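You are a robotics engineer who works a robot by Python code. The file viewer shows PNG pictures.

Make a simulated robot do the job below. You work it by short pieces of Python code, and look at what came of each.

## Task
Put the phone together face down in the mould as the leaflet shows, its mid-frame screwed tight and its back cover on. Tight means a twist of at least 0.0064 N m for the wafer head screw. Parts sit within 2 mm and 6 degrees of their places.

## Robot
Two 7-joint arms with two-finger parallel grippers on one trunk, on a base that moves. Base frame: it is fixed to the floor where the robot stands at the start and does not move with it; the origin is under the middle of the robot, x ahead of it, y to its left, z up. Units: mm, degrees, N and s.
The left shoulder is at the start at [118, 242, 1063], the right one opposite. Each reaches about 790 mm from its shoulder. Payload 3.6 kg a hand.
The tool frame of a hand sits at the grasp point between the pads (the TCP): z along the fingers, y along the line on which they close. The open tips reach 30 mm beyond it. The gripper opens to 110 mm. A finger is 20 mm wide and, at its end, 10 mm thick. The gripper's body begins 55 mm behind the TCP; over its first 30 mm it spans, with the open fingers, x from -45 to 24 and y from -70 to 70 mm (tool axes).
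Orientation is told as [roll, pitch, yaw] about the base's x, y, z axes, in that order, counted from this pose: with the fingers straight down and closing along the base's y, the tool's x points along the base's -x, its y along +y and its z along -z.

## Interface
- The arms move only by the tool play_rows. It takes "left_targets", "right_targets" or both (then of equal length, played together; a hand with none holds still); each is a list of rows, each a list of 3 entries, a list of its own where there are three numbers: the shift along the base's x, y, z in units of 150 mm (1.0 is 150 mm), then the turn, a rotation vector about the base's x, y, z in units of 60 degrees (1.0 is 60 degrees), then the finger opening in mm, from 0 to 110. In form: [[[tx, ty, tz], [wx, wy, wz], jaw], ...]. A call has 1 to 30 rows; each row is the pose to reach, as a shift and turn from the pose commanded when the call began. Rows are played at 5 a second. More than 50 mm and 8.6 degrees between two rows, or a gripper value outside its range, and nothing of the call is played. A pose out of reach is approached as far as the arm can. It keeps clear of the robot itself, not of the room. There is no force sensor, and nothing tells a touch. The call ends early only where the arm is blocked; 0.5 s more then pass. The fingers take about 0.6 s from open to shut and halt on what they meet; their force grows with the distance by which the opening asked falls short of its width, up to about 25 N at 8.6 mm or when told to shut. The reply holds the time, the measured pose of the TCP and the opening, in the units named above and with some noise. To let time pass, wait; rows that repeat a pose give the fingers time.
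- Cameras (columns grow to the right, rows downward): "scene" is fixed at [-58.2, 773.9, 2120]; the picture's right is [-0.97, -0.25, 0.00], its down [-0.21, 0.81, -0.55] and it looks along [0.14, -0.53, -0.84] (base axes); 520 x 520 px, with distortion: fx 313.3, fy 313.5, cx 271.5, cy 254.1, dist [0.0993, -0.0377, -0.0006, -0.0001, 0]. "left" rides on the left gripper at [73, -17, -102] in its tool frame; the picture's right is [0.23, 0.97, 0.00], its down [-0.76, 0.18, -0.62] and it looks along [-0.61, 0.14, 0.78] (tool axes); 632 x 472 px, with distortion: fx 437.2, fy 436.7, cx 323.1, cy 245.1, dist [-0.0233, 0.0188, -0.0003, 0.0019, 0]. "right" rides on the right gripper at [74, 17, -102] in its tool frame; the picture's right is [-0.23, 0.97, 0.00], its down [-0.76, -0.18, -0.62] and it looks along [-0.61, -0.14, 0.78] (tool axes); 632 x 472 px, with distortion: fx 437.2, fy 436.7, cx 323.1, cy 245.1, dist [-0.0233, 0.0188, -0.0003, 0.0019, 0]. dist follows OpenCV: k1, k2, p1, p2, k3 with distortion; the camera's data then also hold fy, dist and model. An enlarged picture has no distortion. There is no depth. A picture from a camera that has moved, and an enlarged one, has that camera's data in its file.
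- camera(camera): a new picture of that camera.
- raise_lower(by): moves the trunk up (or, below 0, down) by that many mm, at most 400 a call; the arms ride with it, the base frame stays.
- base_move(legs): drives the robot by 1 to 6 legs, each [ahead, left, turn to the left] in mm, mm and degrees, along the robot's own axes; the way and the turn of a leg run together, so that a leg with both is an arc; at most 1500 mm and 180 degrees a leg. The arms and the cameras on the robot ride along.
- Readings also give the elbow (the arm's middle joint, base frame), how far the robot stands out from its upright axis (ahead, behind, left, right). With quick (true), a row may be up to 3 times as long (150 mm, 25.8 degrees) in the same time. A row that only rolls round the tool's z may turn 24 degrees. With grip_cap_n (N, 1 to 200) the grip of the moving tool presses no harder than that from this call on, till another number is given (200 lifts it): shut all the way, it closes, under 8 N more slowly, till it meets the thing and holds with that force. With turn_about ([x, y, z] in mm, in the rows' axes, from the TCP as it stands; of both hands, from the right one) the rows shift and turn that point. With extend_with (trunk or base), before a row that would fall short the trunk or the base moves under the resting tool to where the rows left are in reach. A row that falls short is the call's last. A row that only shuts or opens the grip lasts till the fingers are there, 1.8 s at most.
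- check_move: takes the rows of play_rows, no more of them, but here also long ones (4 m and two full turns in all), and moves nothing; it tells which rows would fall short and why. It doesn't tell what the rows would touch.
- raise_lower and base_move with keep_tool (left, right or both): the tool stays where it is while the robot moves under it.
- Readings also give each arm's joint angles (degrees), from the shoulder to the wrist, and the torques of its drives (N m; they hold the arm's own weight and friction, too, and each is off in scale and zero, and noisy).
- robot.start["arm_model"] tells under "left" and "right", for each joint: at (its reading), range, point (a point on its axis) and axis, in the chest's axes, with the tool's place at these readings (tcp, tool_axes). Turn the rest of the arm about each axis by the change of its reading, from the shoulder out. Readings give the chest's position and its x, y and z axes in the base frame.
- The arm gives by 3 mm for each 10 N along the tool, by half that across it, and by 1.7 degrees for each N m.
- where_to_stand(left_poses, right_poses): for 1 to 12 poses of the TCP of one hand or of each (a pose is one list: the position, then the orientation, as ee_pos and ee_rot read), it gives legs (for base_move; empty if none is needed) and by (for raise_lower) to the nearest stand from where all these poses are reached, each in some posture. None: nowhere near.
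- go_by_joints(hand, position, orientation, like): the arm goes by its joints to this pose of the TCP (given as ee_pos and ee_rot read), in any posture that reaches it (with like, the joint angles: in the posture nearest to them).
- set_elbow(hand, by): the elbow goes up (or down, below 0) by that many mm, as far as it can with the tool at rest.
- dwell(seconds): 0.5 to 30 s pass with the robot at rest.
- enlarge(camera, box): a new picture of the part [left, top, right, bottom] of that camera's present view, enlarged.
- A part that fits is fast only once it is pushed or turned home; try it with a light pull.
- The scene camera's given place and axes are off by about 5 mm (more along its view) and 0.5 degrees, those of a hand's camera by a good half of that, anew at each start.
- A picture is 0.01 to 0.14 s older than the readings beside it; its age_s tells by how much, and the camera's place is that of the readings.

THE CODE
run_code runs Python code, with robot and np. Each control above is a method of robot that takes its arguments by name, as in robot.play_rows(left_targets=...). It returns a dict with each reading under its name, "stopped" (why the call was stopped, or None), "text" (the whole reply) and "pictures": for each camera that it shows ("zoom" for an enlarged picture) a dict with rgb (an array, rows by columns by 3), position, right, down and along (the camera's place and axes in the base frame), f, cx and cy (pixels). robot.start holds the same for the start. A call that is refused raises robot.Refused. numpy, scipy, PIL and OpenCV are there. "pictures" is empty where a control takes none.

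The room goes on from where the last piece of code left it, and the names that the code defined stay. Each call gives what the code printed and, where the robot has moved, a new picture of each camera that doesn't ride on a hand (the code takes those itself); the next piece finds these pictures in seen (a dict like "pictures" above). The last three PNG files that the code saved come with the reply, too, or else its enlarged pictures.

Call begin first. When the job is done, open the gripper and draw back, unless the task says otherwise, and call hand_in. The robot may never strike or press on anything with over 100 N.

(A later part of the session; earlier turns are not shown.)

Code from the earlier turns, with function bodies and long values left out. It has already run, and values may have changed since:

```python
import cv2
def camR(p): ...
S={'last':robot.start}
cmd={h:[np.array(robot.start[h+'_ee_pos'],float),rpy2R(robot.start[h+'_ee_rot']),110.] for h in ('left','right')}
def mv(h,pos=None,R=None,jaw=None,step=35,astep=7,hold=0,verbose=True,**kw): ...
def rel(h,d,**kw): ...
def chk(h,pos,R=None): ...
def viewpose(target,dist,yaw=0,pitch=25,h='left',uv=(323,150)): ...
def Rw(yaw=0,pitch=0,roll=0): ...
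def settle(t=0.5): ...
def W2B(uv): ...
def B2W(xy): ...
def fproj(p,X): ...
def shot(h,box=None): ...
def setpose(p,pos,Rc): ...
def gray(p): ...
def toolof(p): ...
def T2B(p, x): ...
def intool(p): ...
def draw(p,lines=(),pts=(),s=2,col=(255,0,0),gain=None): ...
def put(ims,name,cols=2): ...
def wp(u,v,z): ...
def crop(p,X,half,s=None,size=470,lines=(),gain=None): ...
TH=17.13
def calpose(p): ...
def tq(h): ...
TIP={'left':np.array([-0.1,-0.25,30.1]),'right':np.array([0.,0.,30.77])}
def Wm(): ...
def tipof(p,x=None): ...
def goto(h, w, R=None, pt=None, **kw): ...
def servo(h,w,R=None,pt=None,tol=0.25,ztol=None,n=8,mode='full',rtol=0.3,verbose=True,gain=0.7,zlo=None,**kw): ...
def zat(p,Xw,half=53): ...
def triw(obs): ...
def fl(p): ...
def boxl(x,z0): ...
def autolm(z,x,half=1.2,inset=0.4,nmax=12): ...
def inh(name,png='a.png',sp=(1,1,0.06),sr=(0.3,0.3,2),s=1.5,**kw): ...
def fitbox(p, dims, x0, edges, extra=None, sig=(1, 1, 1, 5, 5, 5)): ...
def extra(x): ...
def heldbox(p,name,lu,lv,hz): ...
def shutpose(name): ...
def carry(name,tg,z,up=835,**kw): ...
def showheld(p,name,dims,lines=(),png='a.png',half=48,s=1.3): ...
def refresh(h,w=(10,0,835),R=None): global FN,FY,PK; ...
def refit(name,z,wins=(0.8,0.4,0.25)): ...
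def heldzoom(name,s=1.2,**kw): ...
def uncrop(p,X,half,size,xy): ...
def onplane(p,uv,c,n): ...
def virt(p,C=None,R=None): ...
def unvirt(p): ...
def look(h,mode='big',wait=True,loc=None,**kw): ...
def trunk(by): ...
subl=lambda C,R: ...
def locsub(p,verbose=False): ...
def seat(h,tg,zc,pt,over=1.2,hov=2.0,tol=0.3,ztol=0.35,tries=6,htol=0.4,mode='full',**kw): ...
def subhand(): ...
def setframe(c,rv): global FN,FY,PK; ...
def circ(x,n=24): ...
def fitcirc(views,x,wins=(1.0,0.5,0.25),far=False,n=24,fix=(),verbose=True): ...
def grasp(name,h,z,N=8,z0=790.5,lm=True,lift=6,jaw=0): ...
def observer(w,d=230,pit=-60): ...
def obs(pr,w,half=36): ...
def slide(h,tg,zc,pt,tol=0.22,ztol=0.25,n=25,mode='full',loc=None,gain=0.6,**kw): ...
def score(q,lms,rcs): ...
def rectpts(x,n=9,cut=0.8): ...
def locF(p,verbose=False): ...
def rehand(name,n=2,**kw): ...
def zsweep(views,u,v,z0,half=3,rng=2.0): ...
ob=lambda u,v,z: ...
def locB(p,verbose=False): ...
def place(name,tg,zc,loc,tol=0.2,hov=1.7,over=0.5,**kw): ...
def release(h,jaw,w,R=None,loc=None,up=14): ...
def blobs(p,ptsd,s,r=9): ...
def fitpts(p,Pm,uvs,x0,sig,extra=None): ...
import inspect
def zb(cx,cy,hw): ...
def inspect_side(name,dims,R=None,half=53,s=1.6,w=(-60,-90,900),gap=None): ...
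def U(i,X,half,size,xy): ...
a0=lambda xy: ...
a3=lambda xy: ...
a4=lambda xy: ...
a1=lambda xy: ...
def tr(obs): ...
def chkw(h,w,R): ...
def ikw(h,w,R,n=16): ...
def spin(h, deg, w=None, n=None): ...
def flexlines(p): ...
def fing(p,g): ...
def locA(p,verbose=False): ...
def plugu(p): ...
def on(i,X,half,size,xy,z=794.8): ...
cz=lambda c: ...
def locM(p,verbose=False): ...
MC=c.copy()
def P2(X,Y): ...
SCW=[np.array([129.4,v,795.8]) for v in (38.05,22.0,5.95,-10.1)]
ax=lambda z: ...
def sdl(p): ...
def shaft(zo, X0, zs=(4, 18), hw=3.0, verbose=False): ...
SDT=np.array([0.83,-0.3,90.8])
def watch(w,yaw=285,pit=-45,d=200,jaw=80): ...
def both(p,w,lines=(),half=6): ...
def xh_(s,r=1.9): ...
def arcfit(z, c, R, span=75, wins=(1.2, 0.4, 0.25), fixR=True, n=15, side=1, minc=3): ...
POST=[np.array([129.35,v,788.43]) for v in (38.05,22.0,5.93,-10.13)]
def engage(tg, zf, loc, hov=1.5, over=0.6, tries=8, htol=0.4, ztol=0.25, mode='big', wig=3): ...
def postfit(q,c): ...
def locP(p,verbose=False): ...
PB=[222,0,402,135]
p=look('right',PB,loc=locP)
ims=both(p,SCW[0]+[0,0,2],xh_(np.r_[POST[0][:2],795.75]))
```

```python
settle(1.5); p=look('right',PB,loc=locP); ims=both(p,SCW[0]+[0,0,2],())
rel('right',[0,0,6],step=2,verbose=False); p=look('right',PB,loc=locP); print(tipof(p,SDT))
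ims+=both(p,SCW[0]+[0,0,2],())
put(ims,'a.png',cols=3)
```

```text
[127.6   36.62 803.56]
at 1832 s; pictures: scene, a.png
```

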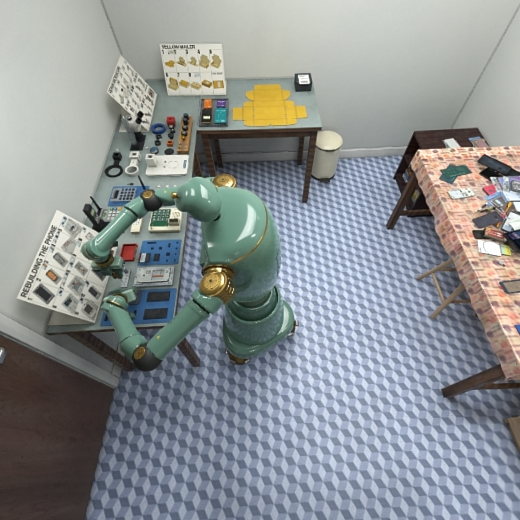

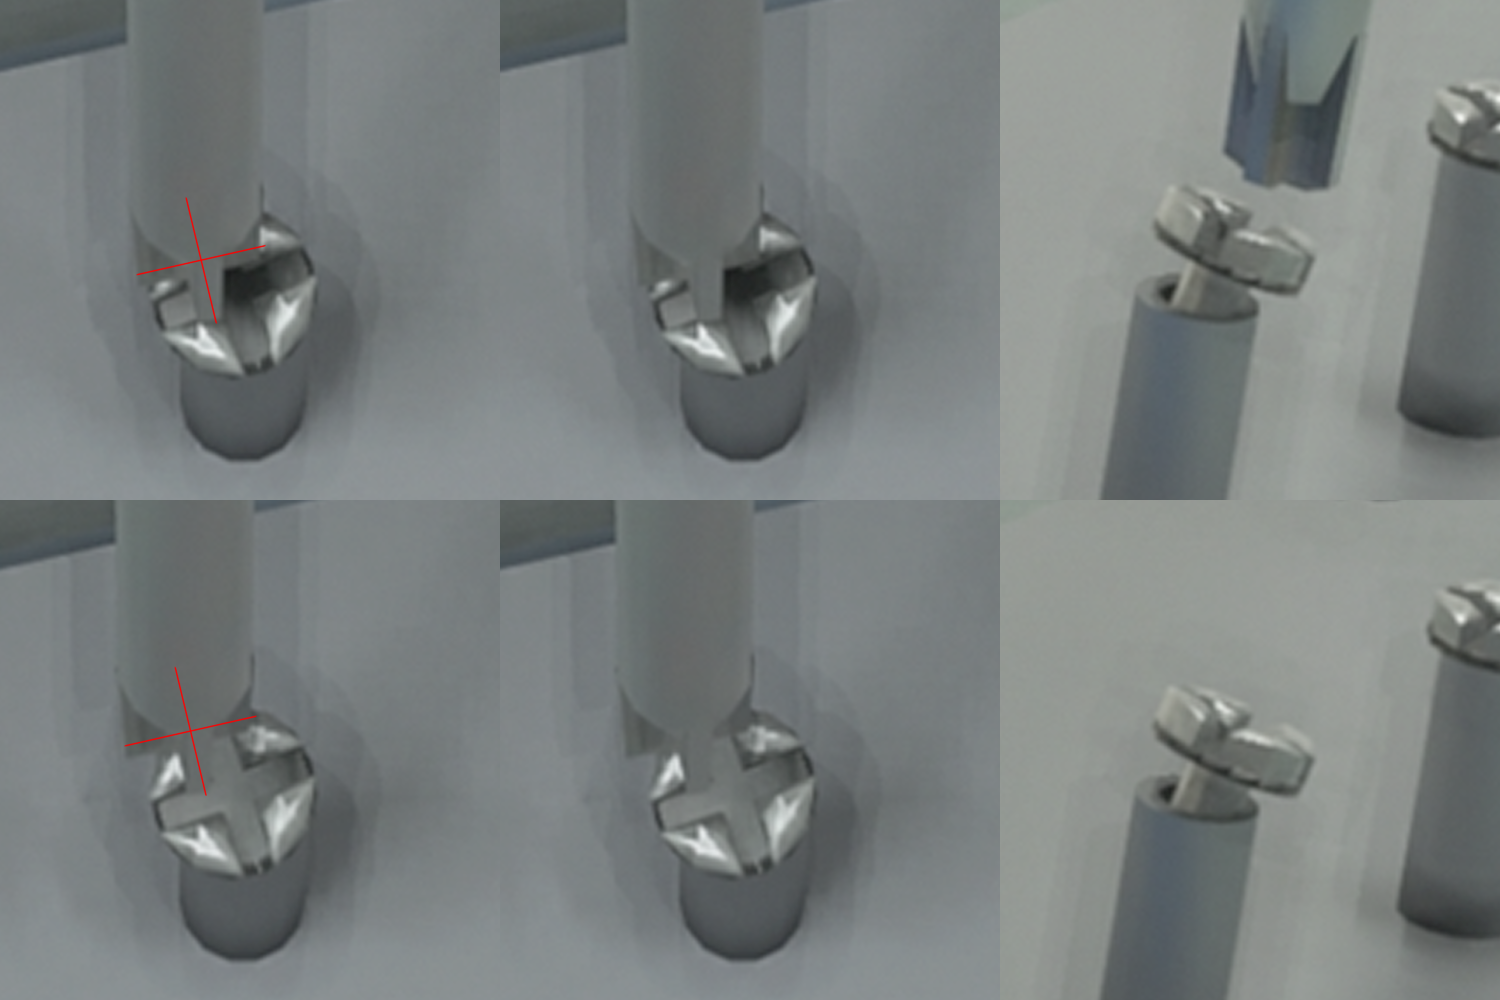

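```python
p=engage([129.2,38.05],795.85,locP,tries=2,mode=PB,hov=3.0,htol=0.45)
ims=both(p,SCW[0],xh_(np.r_[POST[0][:2],795.75]))
put(ims,'a.png',cols=3)
```

```text
try 0 hover [-0.23 -0.35  2.57] down [ 0.26 -0.21  0.77] [-1.28  0.37 -0.64]
    wig [ 0.26 -0.17  0.79] [-1.4   0.27 -0.66]
    wig [ 0.23 -0.15  0.77] [-1.32  0.09 -0.61]
    wig [0.79 0.91 0.05] [-0.13  0.17  0.  ]
locP few 0
Traceback (most recent call last):
  File "code213", line 1, in <module>
    p=engage([129.2,38.05],795.85,locP,tries=2,mode=PB,hov=3.0,htol=0.45)
  File "code209", line 5, in engage
    p=servo('right',[tg[0],tg[1],zf+hov],None,pt=SDT,tol=htol,ztol=0.55,n=8,verbose=False,mode=mode,loc=loc,gain=0.6); t=tipof(p,SDT); t0=tq('right')
  File "code48", line 5, in servo
    if not p['ok']: raise RuntimeError('no fix')
                    ^^^^^^^^^^^^^^^^^^^^^^^^^^^^
RuntimeError: no fix
at 1842 s; pictures: scene, 5128_zoom.png, 5131_zoom.png, 5134_zoom.png
```

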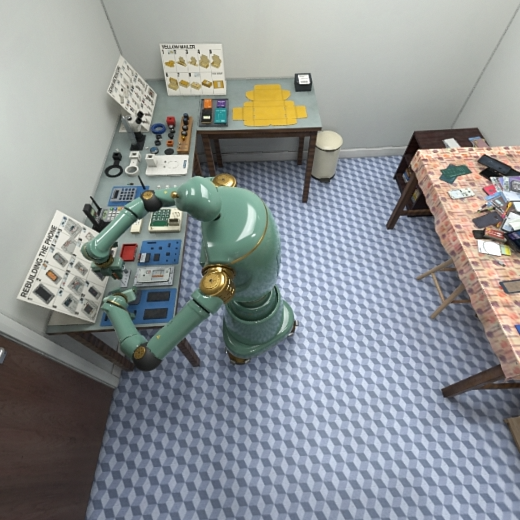

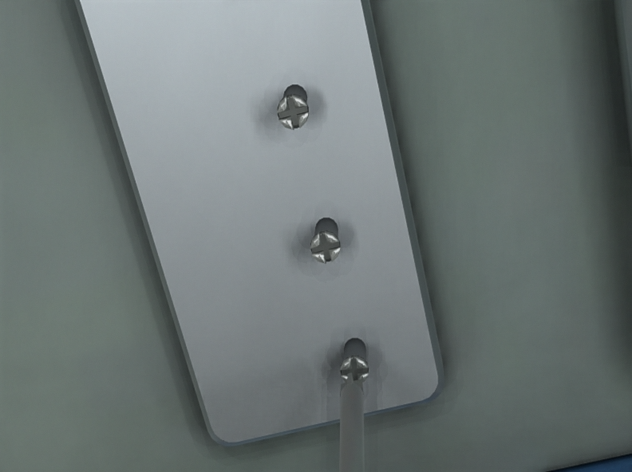

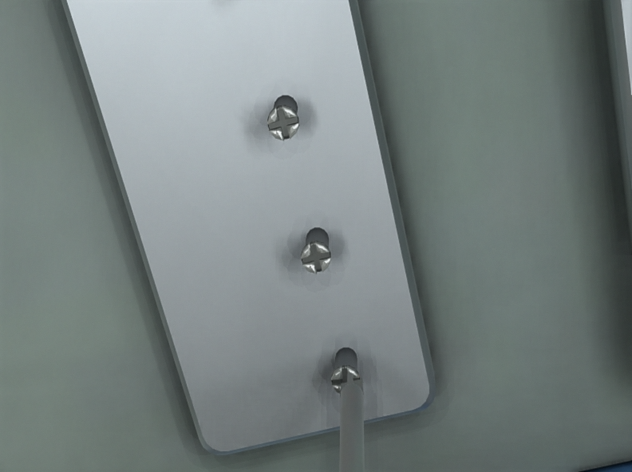

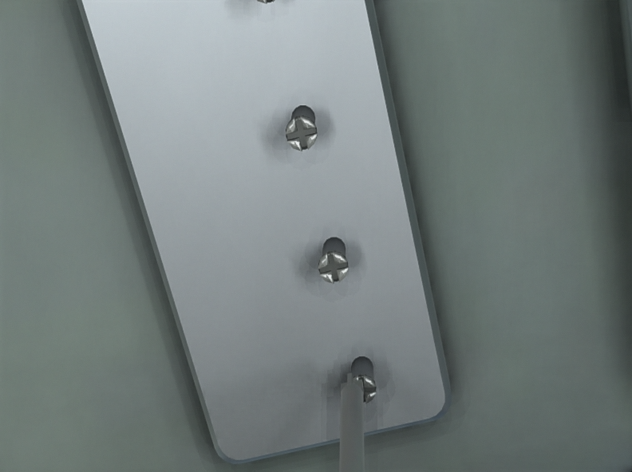

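```python
def locP(p,verbose=False):
    q=calpose(p); q=setpose(q,q['position']+S['pc'],camR(q)); pos0=np.array(q['position']); g=gray(q).astype(np.float32); Hh,Ww=g.shape
    D=np.arange(-3.5,3.51,0.1); DU,DV=np.meshgrid(D,D,indexing='ij'); sc=np.zeros(DU.shape); vis=[]; cw=B2W(q['position'])
    for c in POST:
        uv=fproj(q,W2B(c))
        if not(30<uv[0]<Ww-30 and 40<uv[1]<Hh-30): continue
        vis.append(c); a0=np.arctan2(*(cw-c)[1::-1]); s_=np.zeros(DU.shape)
        for a in a0+np.radians(np.linspace(-80,80,11)):
            v=[]
            for r_ in (1.72,1.26):
                uv=fproj(q,W2B(np.stack([c[0]+DU+r_*np.cos(a),c[1]+DV+r_*np.sin(a),0*DU+c[2]],-1))).astype(np.float32); v.append(cv2.remap(g,uv[...,0],uv[...,1],cv2.INTER_LINEAR))
            s_+=np.clip((v[0]-v[1])/(v[0]+1),-0.3,0.3)
        sc+=s_
    i,j=np.unravel_index(sc.argmax(),sc.shape); off=np.array([D[i],D[j],0]); O=[]
    for c in vis:
        c2,_,e,n=arcfit(q,c+off,1.49,wins=(0.35,0.25))
        if n>=12 and e<0.03: d=W2B(c2)-q['position']; O.append((W2B(c),d/np.linalg.norm(d),e))
    if len(O)<2: q['ok']=False; q['sd']=np.ones(3); print('locP few',len(O),off); return q
    w=(0.012/0.6)**2; A=np.diag([1e-8,1e-8,w]); b=A@pos0
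    for X,d,_ in O: M=np.eye(3)-np.outer(d,d); A=A+M; b=b+M@X
    A2=np.diag([1e-8,1e-8,w*0.03]); b2=b-np.diag([1e-8,1e-8,w])@pos0+A2@pos0; A2=A-np.diag([1e-8,1e-8,w])+A2
    q=setpose(q,np.linalg.solve(A2,b2),camR(q))
    q['ok']=True; q['sd']=np.array([len(O),0,0.]); S['pc']=0.6*S['pc']+0.4*(np.array(q['position'])-np.array(calpose(p)['position']))
    if verbose: print('locP',[round(float(o[2]),3) for o in O],off,Wm().T@S['pc'])
    return q
S['pc']=Wm()@np.array([-1.6,3.0,0.7])
for i in range(3):
    p=look('right',PB,loc=lambda p:locP(p,True)); print(tipof(p,SDT))
put(both(p,SCW[0],xh_(np.r_[POST[0][:2],795.75])),'a.png',cols=3)
```

```text
locP [0.009, 0.008, 0.01] [-2.1  2.8  0. ] [-0.82  1.79  0.88]
[130.46  36.37 798.69]
locP [0.007, 0.007, 0.009] [-1.3  1.6  0. ] [-0.37  1.06  0.98]
[130.43  36.39 798.68]
locP [0.008, 0.009, 0.01] [-0.8  0.9  0. ] [-0.1   0.64  1.03]
[130.42  36.4  798.66]
at 1843 s; pictures: scene, a.png
```

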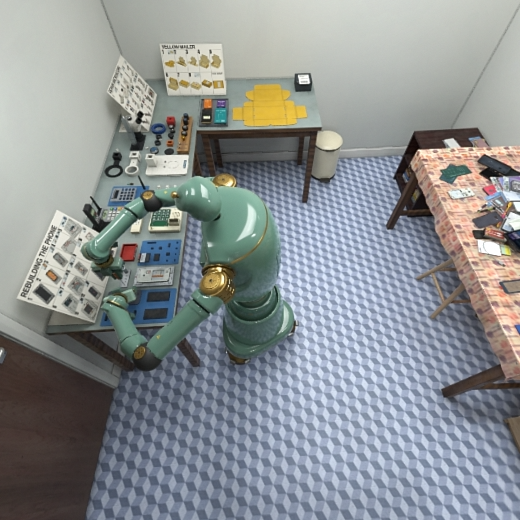

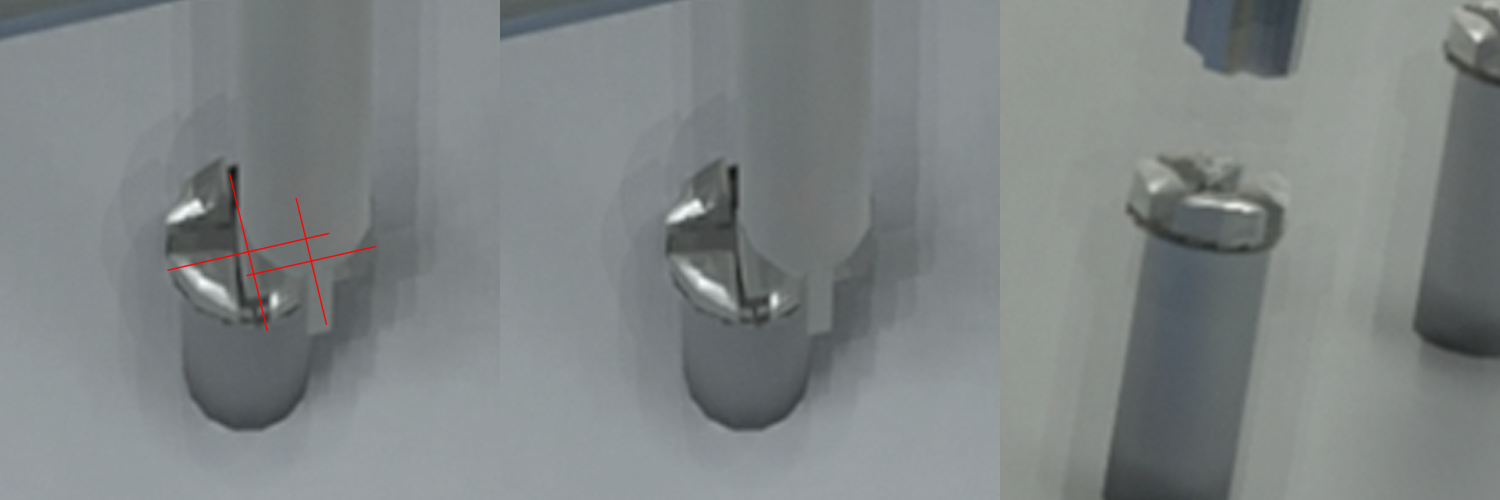

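```python
goto('right',B2W(cmd['right'][0]+cmd['right'][1]@SDT)+[-1.1,1.7,0],Rw(84),pt=SDT,verbose=False)
def engage(tg,zf,loc,hov=1.4,over=0.8,tries=8,htol=0.3,ztol=0.3,mode='big',wig=0):
    tg=np.array(tg)
    for k in range(tries):
        p=servo('right',[tg[0],tg[1],zf+hov],None,pt=SDT,tol=htol,ztol=0.55,n=12,verbose=False,mode=mode,loc=loc,gain=0.55); t=tipof(p,SDT); t0=tq('right')
        if np.hypot(*(t[:2]-tg))>0.6: continue
        rel('right',Wm()@np.r_[(tg-t[:2])*0.5,zf-over-t[2]],verbose=False); p=look('right',mode,loc=loc); e=tipof(p,SDT)-np.r_[tg,zf]
        print(' try',k,'hover',t-np.r_[tg,zf],'down',e,(tq('right')-t0)[:3])
        p['done']=p['ok'] and e[2]<ztol and np.hypot(*e[:2])<0.5
        if p['done']: return p
        rel('right',[0,0,hov+over],verbose=False)
    return p
p=engage([129.33,38.15],795.85,locP,tries=5,mode=PB)
put(both(p,SCW[0],()),'a.png',cols=3)
```

```text
try 0 hover [0.05 0.11 1.75] down [-0.22  0.35  0.86] [-1.87 -0.26 -0.89]
 try 2 hover [-0.05 -0.25  1.12] down [-0.3  -0.36  0.01] [-1.01  0.55 -0.65]
at 1870 s; pictures: scene, a.png
```

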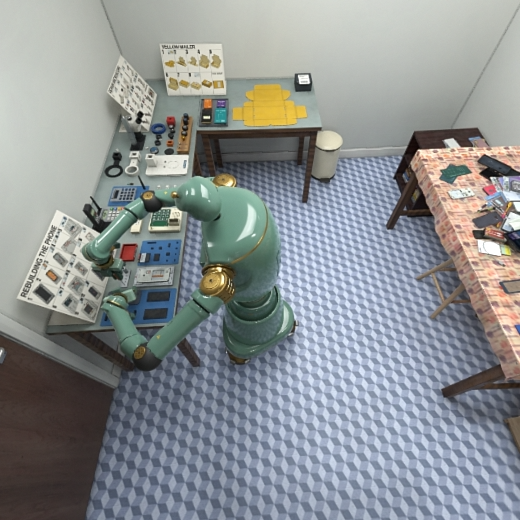

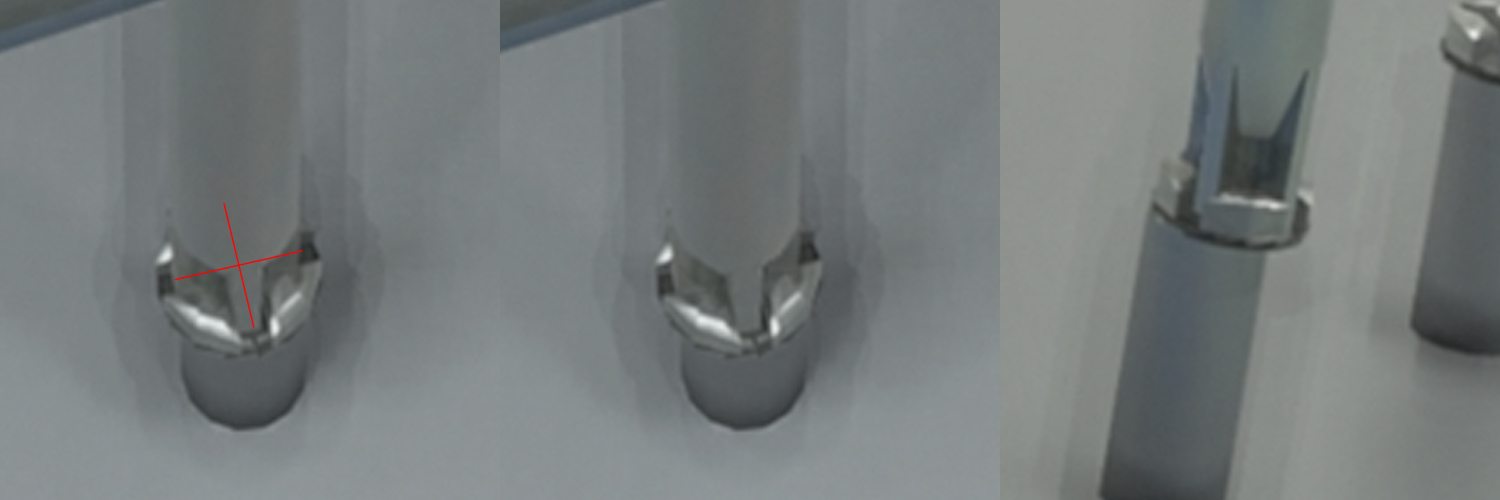

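```python
def tqm(h='right',n=1): return np.mean([np.array(settle(0.5)[h+'_joint torques']) for i in range(n)],0)
tg=POST[0][:2]; tref=tq('right')-np.array([-1.01,0.55,-0.65,0,0,0,0])
for k in range(14):
    e=tipof(p,SDT)-np.r_[tg,795.85]; dt=tqm(n=2)-tref; print(k,e,dt[:3])
    if np.hypot(*e[:2])<0.2 and e[2]<0.3 and abs(dt[1])<0.3 and dt[0]>-1.2: print('good'); break
    d=np.r_[-e[0]*0.9,-e[1]*0.6+0.35*dt[1],np.clip(-(dt[0]+0.5)*0.25,-0.3,0.3)-max(0,e[2]-0.15)*0.5]
    if np.linalg.norm(d)<0.25: d*=0.25/np.linalg.norm(d)
    rel('right',Wm()@d,verbose=False); p=look('right',PB,loc=locP)
put(both(p,SCW[0],()),'a.png',cols=3)
```

```text
0 [-0.32 -0.26  0.01] [-1.    0.08 -0.62]
1 [-0.3  -0.42  0.01] [-0.79  0.99 -0.46]
2 [ 0.24  0.59 -0.03] [-0.85  0.83 -0.45]
3 [ 0.29  0.74 -0.04] [-0.81  0.58 -0.47]
4 [-0.01  0.09 -0.  ] [-1.21 -0.07 -0.44]
5 [-0.17  0.19 -0.01] [-1.17  0.28 -0.38]
6 [-0.22  0.2   0.01] [-1.11  0.28 -0.45]
7 [-0.68  0.34  0.26] [0.02 0.32 0.02]
8 [ 0.1   0.52 -0.01] [-0.2   0.79 -0.18]
9 [0.18 0.49 0.01] [-0.24  0.46 -0.25]
10 [0.21 0.47 0.01] [-0.24  0.46 -0.17]
11 [0.22 0.47 0.01] [-0.23  0.46 -0.18]
12 [-0.89 -0.31  0.27] [-0.16  0.07  0.01]
13 [-0.26 -0.07 -0.04] [-0.24  0.79 -0.23]
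at 1896 s; pictures: scene, a.png
```

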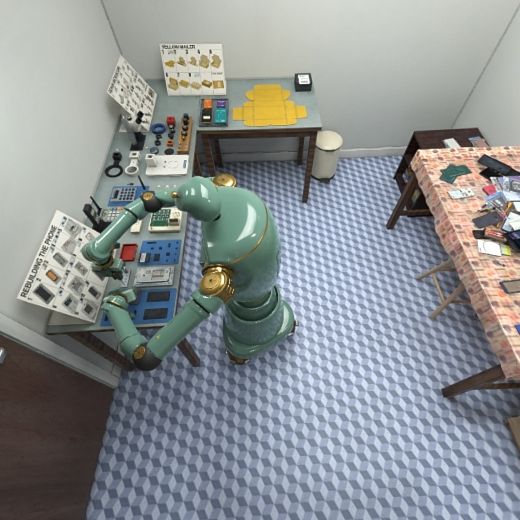

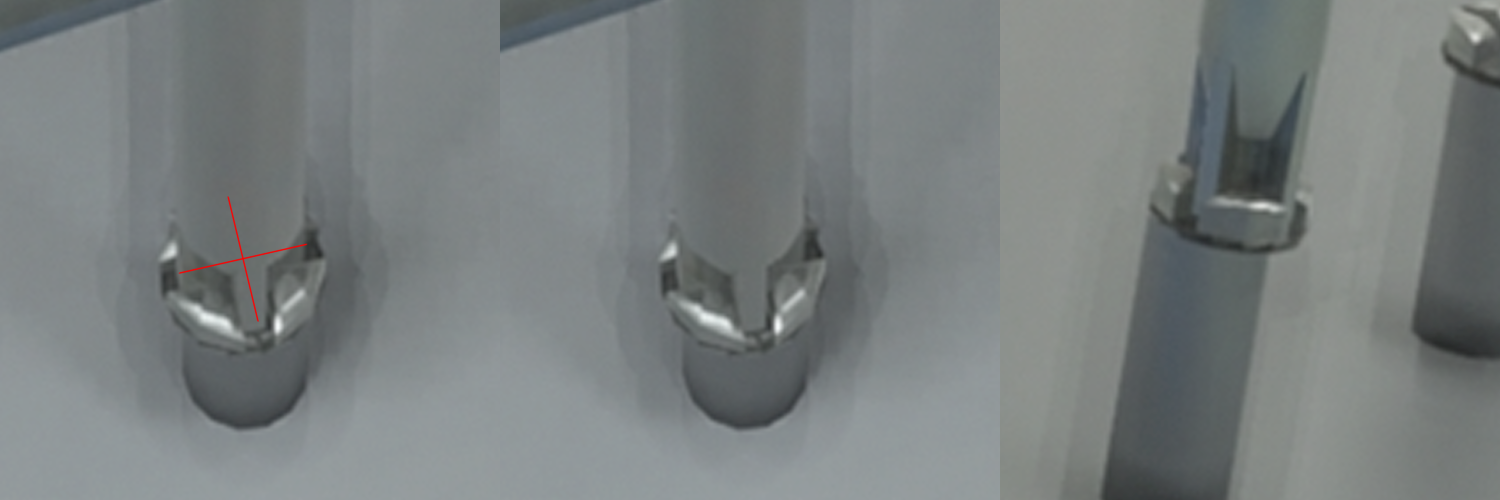

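```python
e=tipof(p,SDT)-np.r_[tg,795.85]; print(e,(tqm(n=2)-tref)[:3])
rel('right',Wm()@np.array([0.1,0.2,18]),step=40,verbose=False); p=look('right',PB,loc=locP); t=tipof(p,SDT); print(t)
put(both(p,SCW[0],())+both(p,t-[0,0,2],()),'a.png',cols=3)
```

```text
[-0.18 -0.13 -0.03] [-0.21  0.34 -0.14]
[128.76  38.52 813.77]
at 1899 s; pictures: scene, a.png
```

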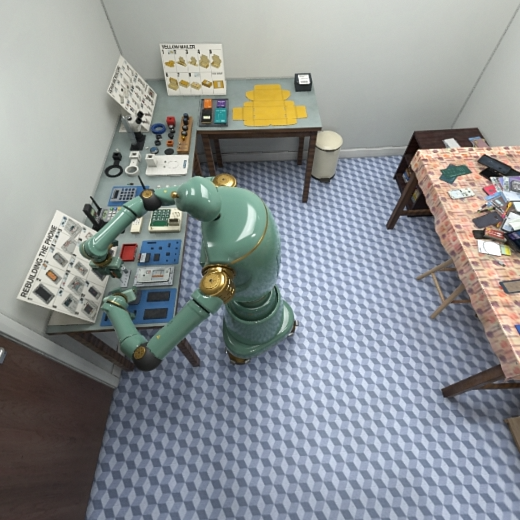

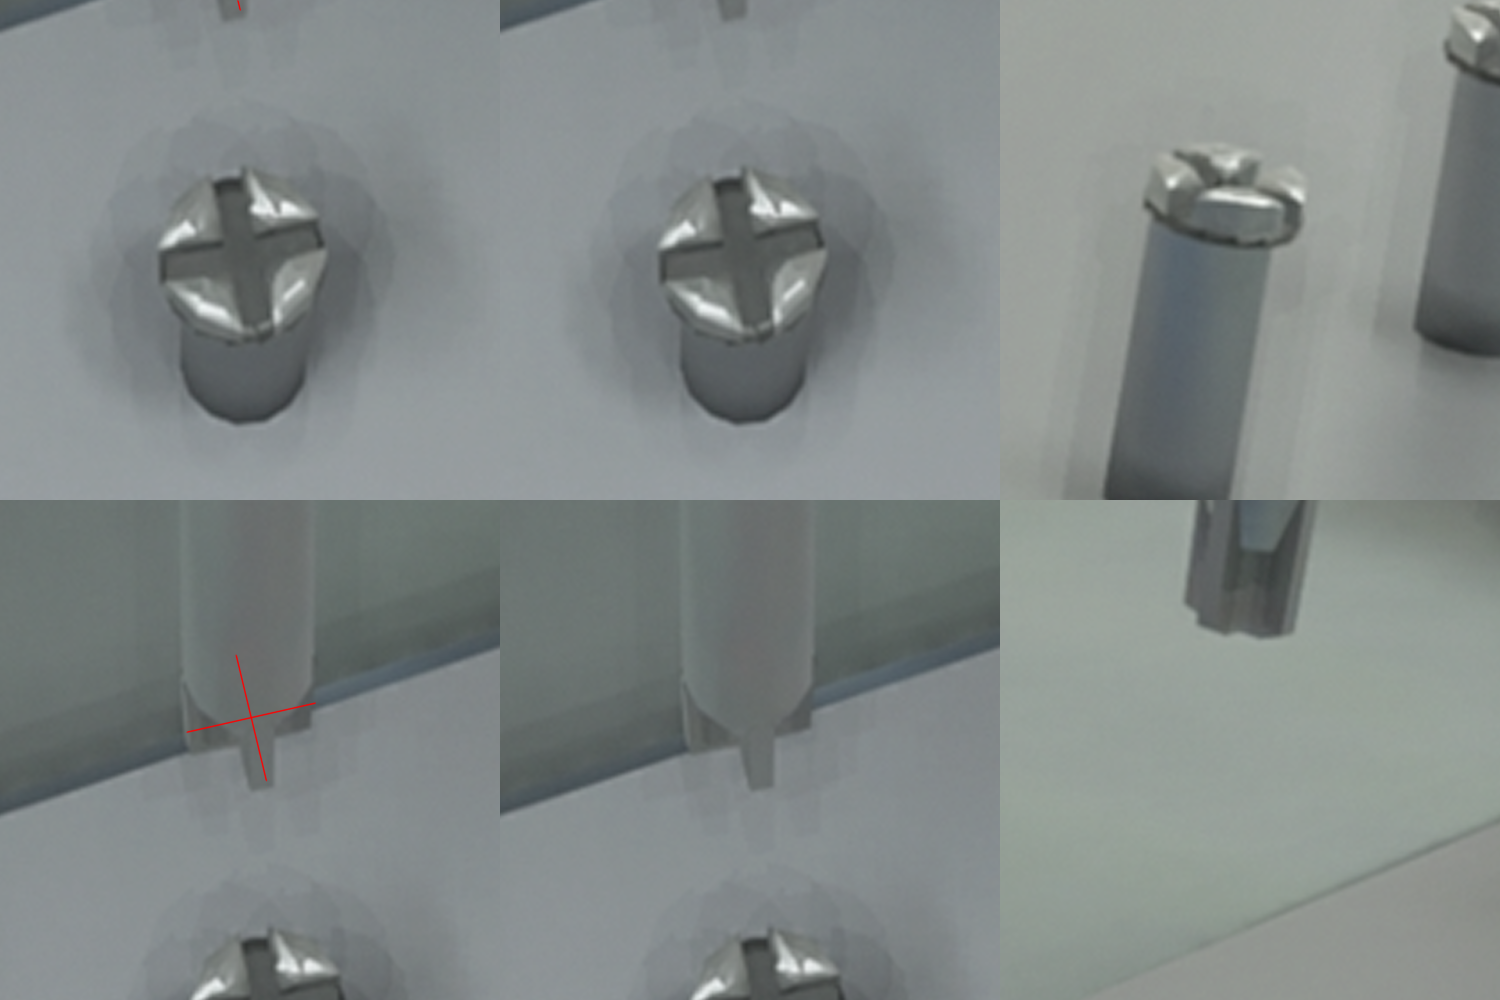

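```python
goto('right',[120,38,860],pt=SDT,verbose=False); goto('right',[0,-200,880],Rw(90),pt=SDT,verbose=False)
HOLE=[np.array([MC[0]+su*65.09,MC[1]+sv*29.04,803.8]) for su,sv in [(1,1),(1,-1),(-1,1),(-1,-1)]]
h0=HOLE[0]; HV=[]
goto('left',[90,70,850],Rw(270,-20),jaw=60,verbose=False)
for w,R in [([h0[0],h0[1]-5,812],Rw(270,-5)),([h0[0]+10,h0[1]-30,815],Rw(270,10))]:
    goto('left',w,R,verbose=False); p=look('left'); HV.append(zat(p,h0,53))
c1=fitcirc(HV,[h0[0],h0[1],803.8,2.35],wins=(0.6,0.3,0.2),fix=(2,))
put([crop(z_,h0-[0,0,1],4,size=740,lines=[circ(c1)]+[circ(np.r_[c1[:2],802.0,0.95])],gain=0.8) for z_ in HV]+[crop(z_,h0-[0,0,1],4,size=740,gain=0.7) for z_ in HV],'a.png',cols=2)
```

```text
loc lm 10 edge 115 med 0.037 corr [ 0.17 -0.28  0.1   0.03  0.04 -0.01] sd [0.11 0.1  0.11 0.04 0.03 0.03]
  loc lm 4 edge 113 med 0.020 corr [ 0.51 -0.45  0.69 -0.03 -0.04 -0.06] sd [0.13 0.15 0.08 0.05 0.04 0.02]
[ 65.15  28.94 803.8    2.38] n 48 med 0.022
at 1906 s; pictures: scene, a.png
```

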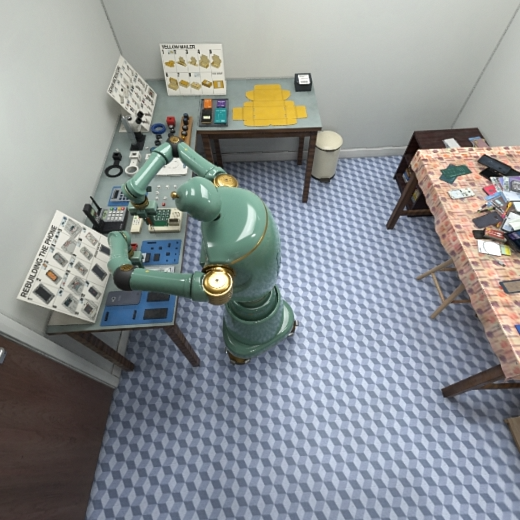

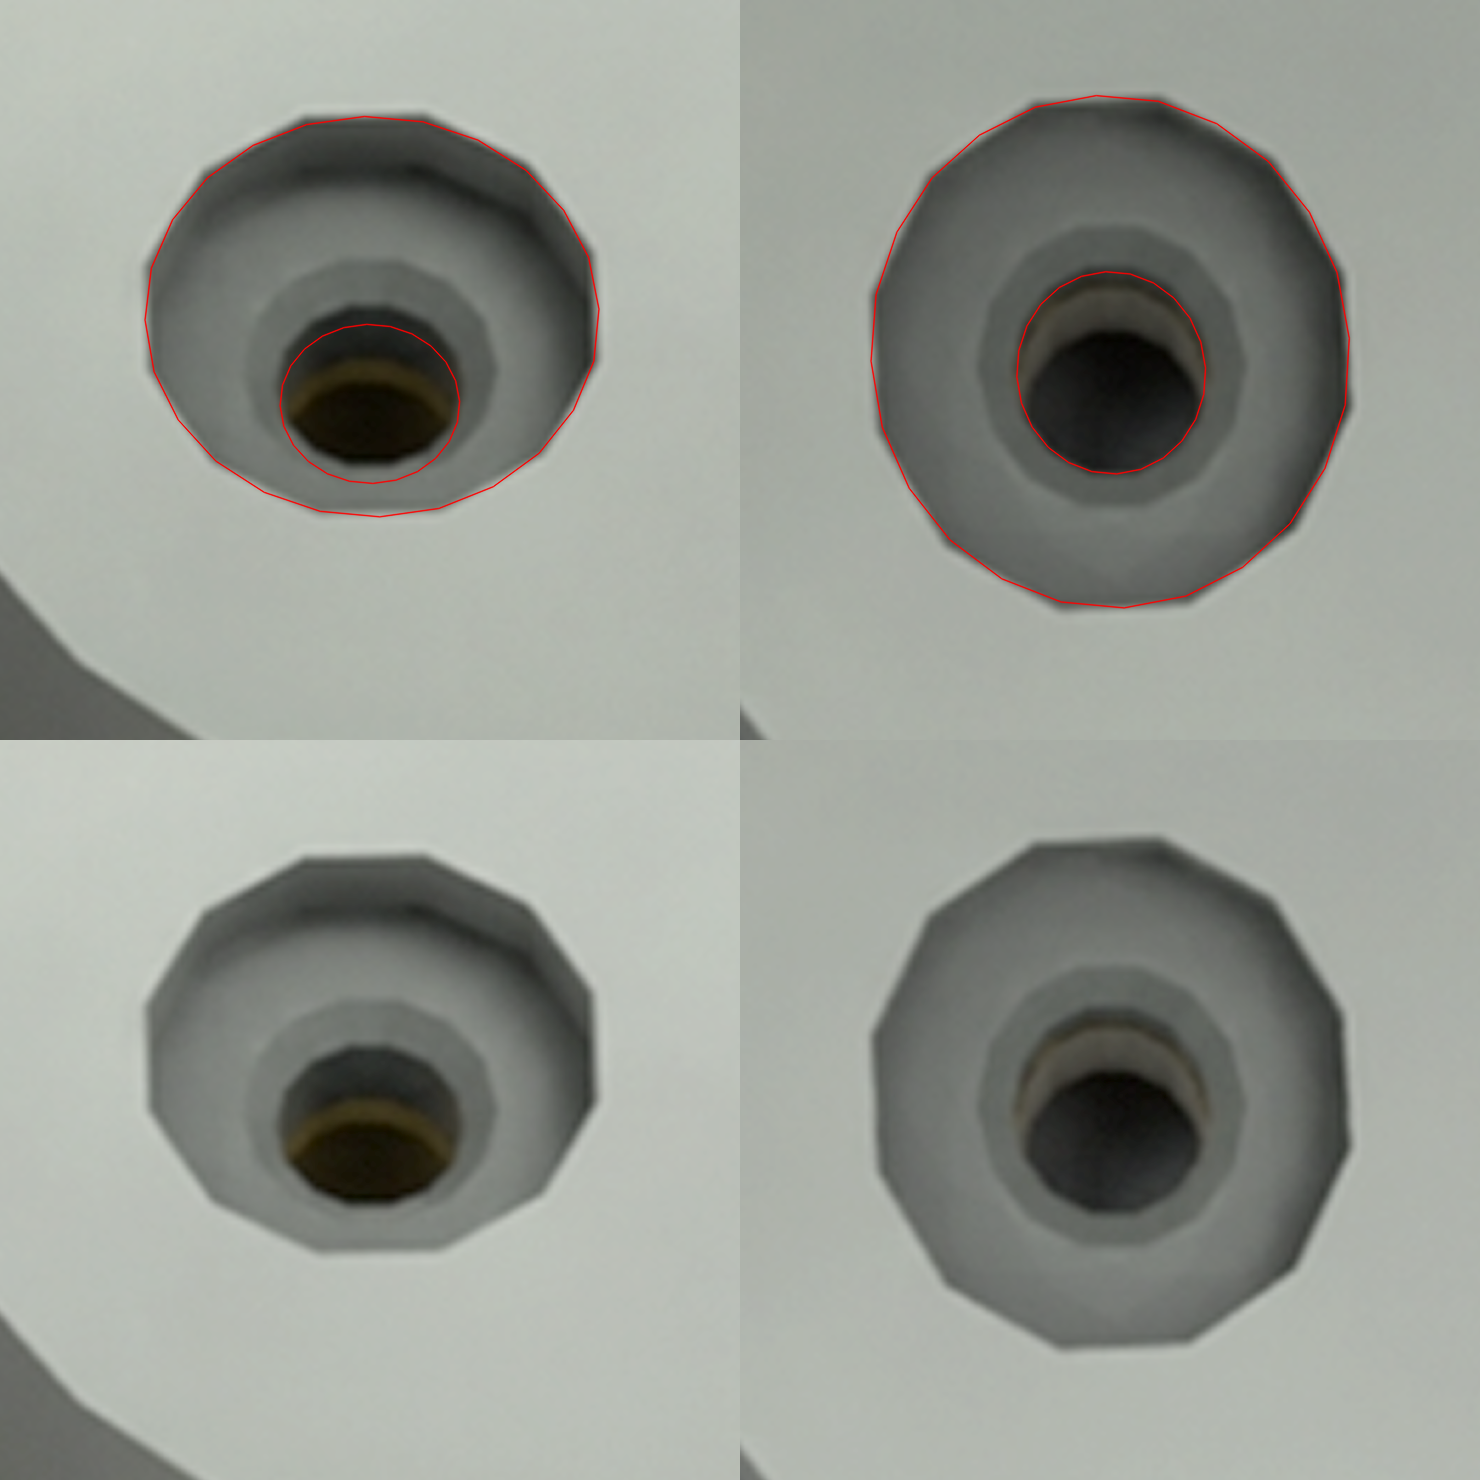

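```python
S['pcs']={'right':S['pc'].copy(),'left':np.zeros(3)}
src=inspect.getsource(locP).replace("S['pc']","S['pcs'][p['hand']]"); exec(src)
GP=TIP['left']+np.array([6.5,0,0])   # grip point on the fingertips' edge
goto('left',[90,60,860],Rw(270,0),jaw=20,verbose=False); goto('left',[90,60,860],Rw(180,0),verbose=False); goto('left',[110,50,850],Rw(90,0),verbose=False)
c=POST[0]; goto('left',[c[0],c[1],815],Rw(90),pt=GP,jaw=8,verbose=False,grip_cap_n=200); print(S['last']['left_joint angles'])
p=look('left',loc=lambda p:locP(p,True)); print(tipof(p,GP))
LB=[200,0,440,180]
p=servo('left',[c[0],c[1],800],Rw(90),pt=GP,tol=0.6,ztol=0.8,loc=locP,mode=LB)
print(fproj(intool(shot('left')),GP))
put([draw(p,[W2B(circ(np.r_[c_,1.49])) for c_ in POST],s=1.4,gain=0.8)],'a.png',cols=1)
```

```text
[107.4, 7.2, -117.9, 66.9, -95.8, 79.9, -56.4]
locP [0.01, 0.01, 0.006] [0.3 0.  0. ] [ 0.01 -0.09  0.3 ]
[129.42  38.7  816.98]
servo left it 3 at [129.51  38.08 799.33] err [ 0.16  0.03 -0.67] rot err [ 0.09 -0.13 -0.  ] sd [3. 0. 0.] OK
[323.03 157.47]
at 1918 s; pictures: scene, a.png
```

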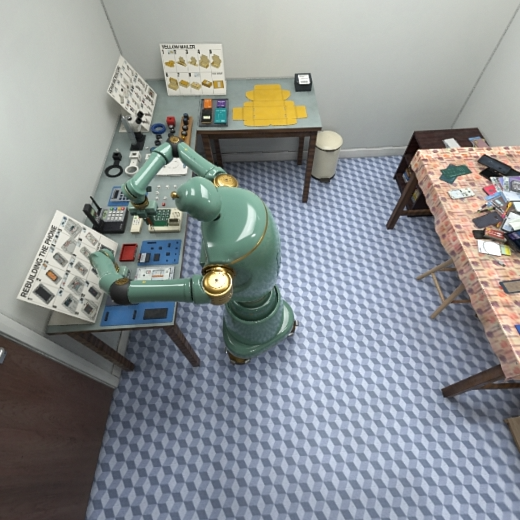

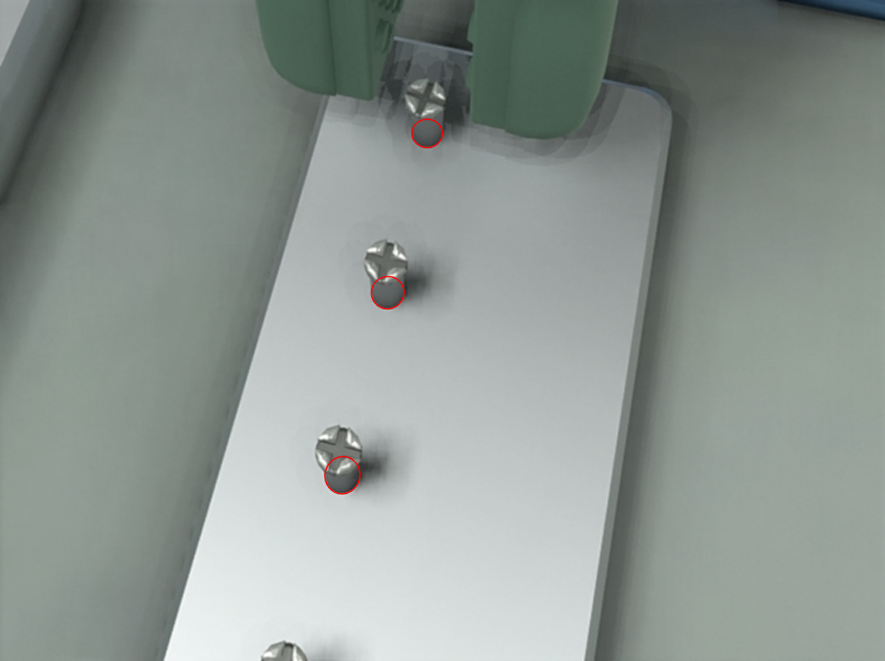

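```python
p=servo('left',[c[0]-0.05,c[1],795.0],Rw(90),pt=GP,tol=(0.25,0.7),ztol=0.25,loc=locP,mode=LB,n=20,gain=0.55); t0=tq('left')
z0=zat(p,[c[0],c[1],795],53); ims=[crop(z0,[c[0],c[1],795],6,size=500,lines=xh_(np.r_[c[:2],795.78]),gain=0.8)]
if p['done']:
    r=mv('left',jaw=0,verbose=False,grip_cap_n=7); r=settle(1.0); print(r['left_finger_gap'],(tq('left')-t0)[:3])
    pg=look('left',LB,loc=locP); print(tipof(pg,GP)); z1=zat(pg,[c[0],c[1],795],53)
    ims.append(crop(z1,[c[0],c[1],795],6,size=500,lines=xh_(np.r_[c[:2],795.78]),gain=0.8)); ims.append(crop(z1,[c[0],c[1],795],6,size=500,gain=0.8))
put(ims,'a.png',cols=3)
```

```text
servo left it 19 at [129.45  37.96 795.07] err [ 0.15 -0.09  0.07] rot err [ 0.01 -0.16  0.19] sd [3. 0. 0.] OK
3.1 [-0.58  0.   -0.26]
[129.11  37.86 794.72]
at 1939 s; pictures: scene, a.png
```

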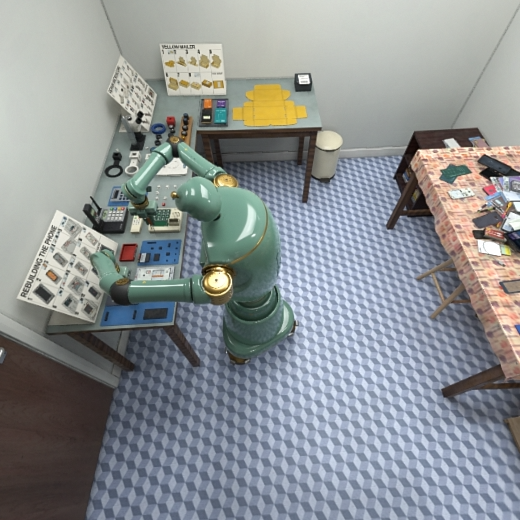

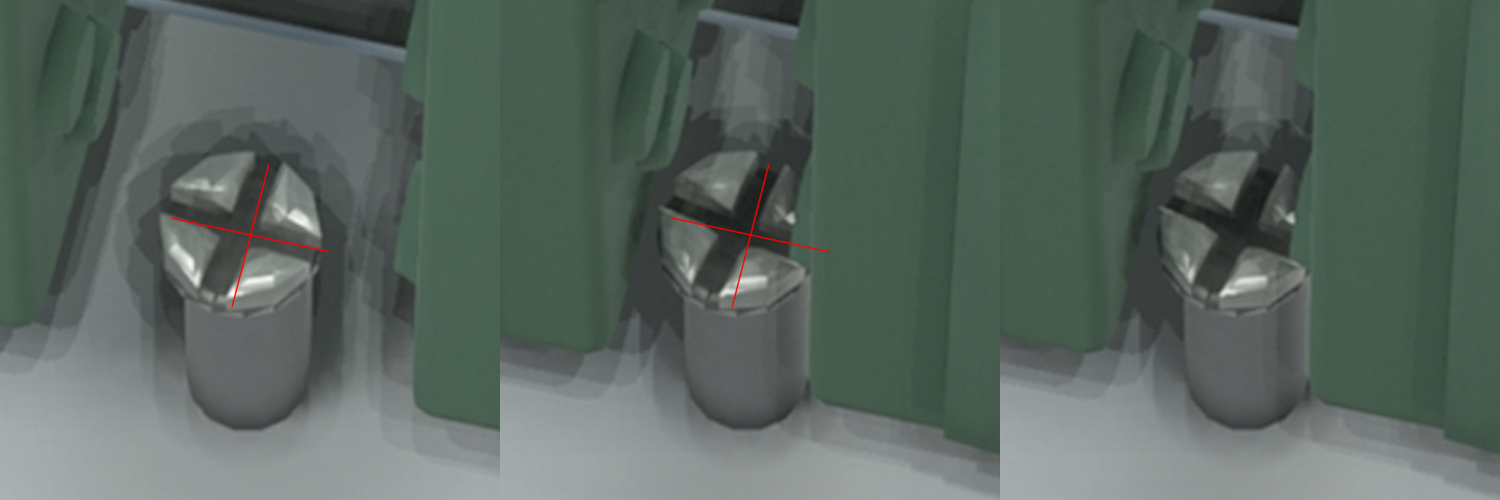

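```python
ptS=toolof(pg)[1].T@(wp(c[0]-0.1,c[1],795.78)-toolof(pg)[0]); print(ptS-TIP['left'])
rel('left',[0,0,15],step=40,verbose=False); p=look('left',LB,loc=locP); print(S['last']['left_finger_gap'],tipof(p,ptS))
z2=setpose(zat(p,tipof(p,ptS),53),pg['position'],camR(pg))
ims=[crop(z1,[c[0],c[1],795],6,size=500,lines=xh_(np.r_[c[:2],795.78]),gain=0.8),crop(z2,[c[0],c[1],795],6,size=500,lines=xh_(np.r_[c[:2],795.78]),gain=0.8),crop(zat(p,c,53),[c[0],c[1],795],6,size=500,gain=0.8)]
put(ims,'a.png',cols=3)
```

```text
[ 6.31 -0.15 -1.06]
3.0 [129.96  37.93 811.09]
at 1940 s; pictures: scene, a.png
```

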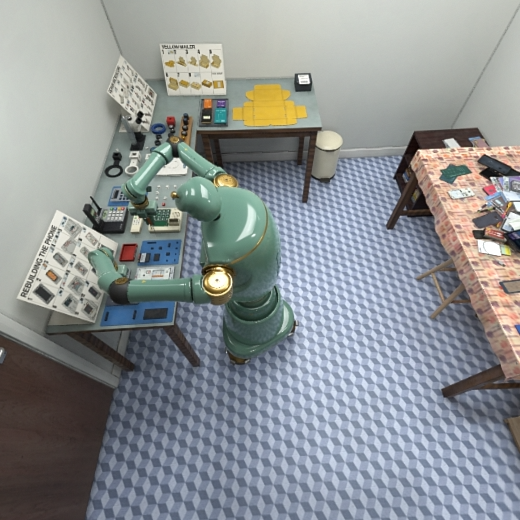

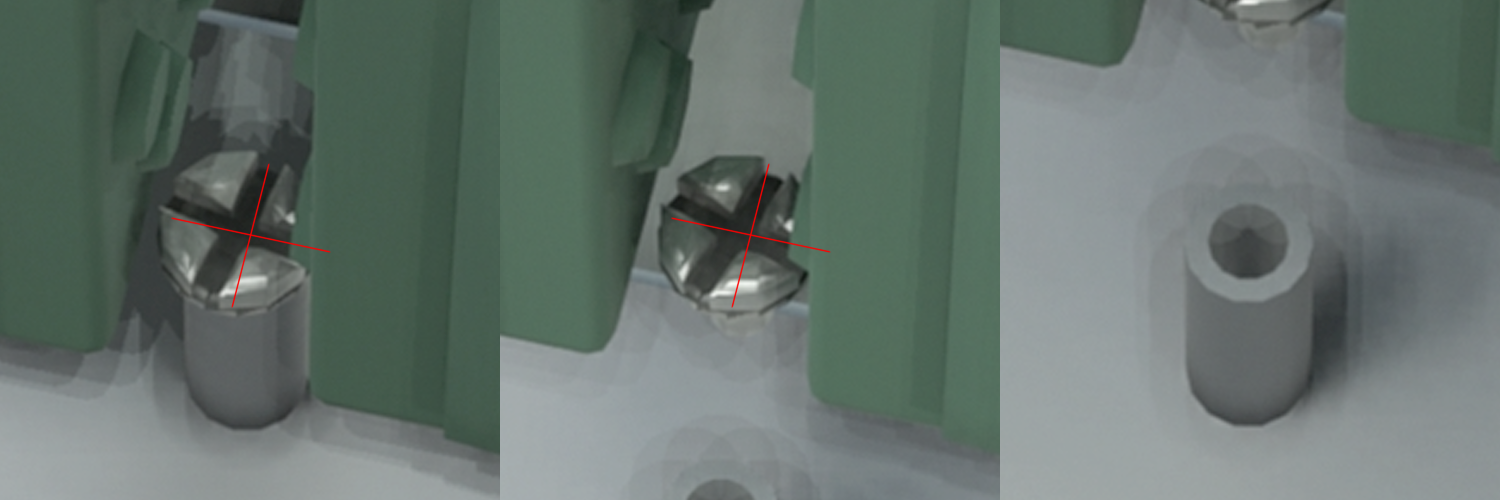

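```python
WI=[30,0,880]
goto('left',[120,38,850],pt=ptS,step=20,verbose=False); goto('left',WI,Rw(90),pt=ptS,step=25,verbose=False)
PO,RO=viewpose(wp(*WI),270,TH+90,-55,'right',uv=(440,170)); print(B2W(PO+RO@SDT),B2W(PO+RO@TIP['right'])); chk('right',PO,RO)
goto('right',[0,-200,880],RO,pt=SDT,verbose=False); mv('right',PO,RO,step=25,verbose=False); settle(); por=calpose(shot('right'))
def sview(yw):
    goto('left',WI,Rw(yw),pt=ptS,verbose=False); pl=look('left',verbose=False); X=tipof(pl,ptS); zo=zat(por,X,53)
    L=[B2W(T2B(pl,ptS+np.array(a,float))) for a in ([[0,0,-1],[0,0,5]],[[0,-1.9,0],[0,1.9,0]],[[-1.9,0,0],[1.9,0,0]],[[0,-3,1.06],[0,3,1.06]],[[-3,0,1.06],[3.7,0,1.06]])]
    return [crop(zo,X-[0,0,1],7,size=700,lines=L,gain=0.8),crop(zo,X-[0,0,1],7,size=700,gain=0.8)]
put(sview(90)+sview(180),'a.png'); print(S['last']['left_finger_gap'])
```

```text
[ 86.07 -67.31 845.94] [  85.77 -116.43  880.44]
every row is in reach
3.0
at 1951 s; pictures: scene, a.png
```

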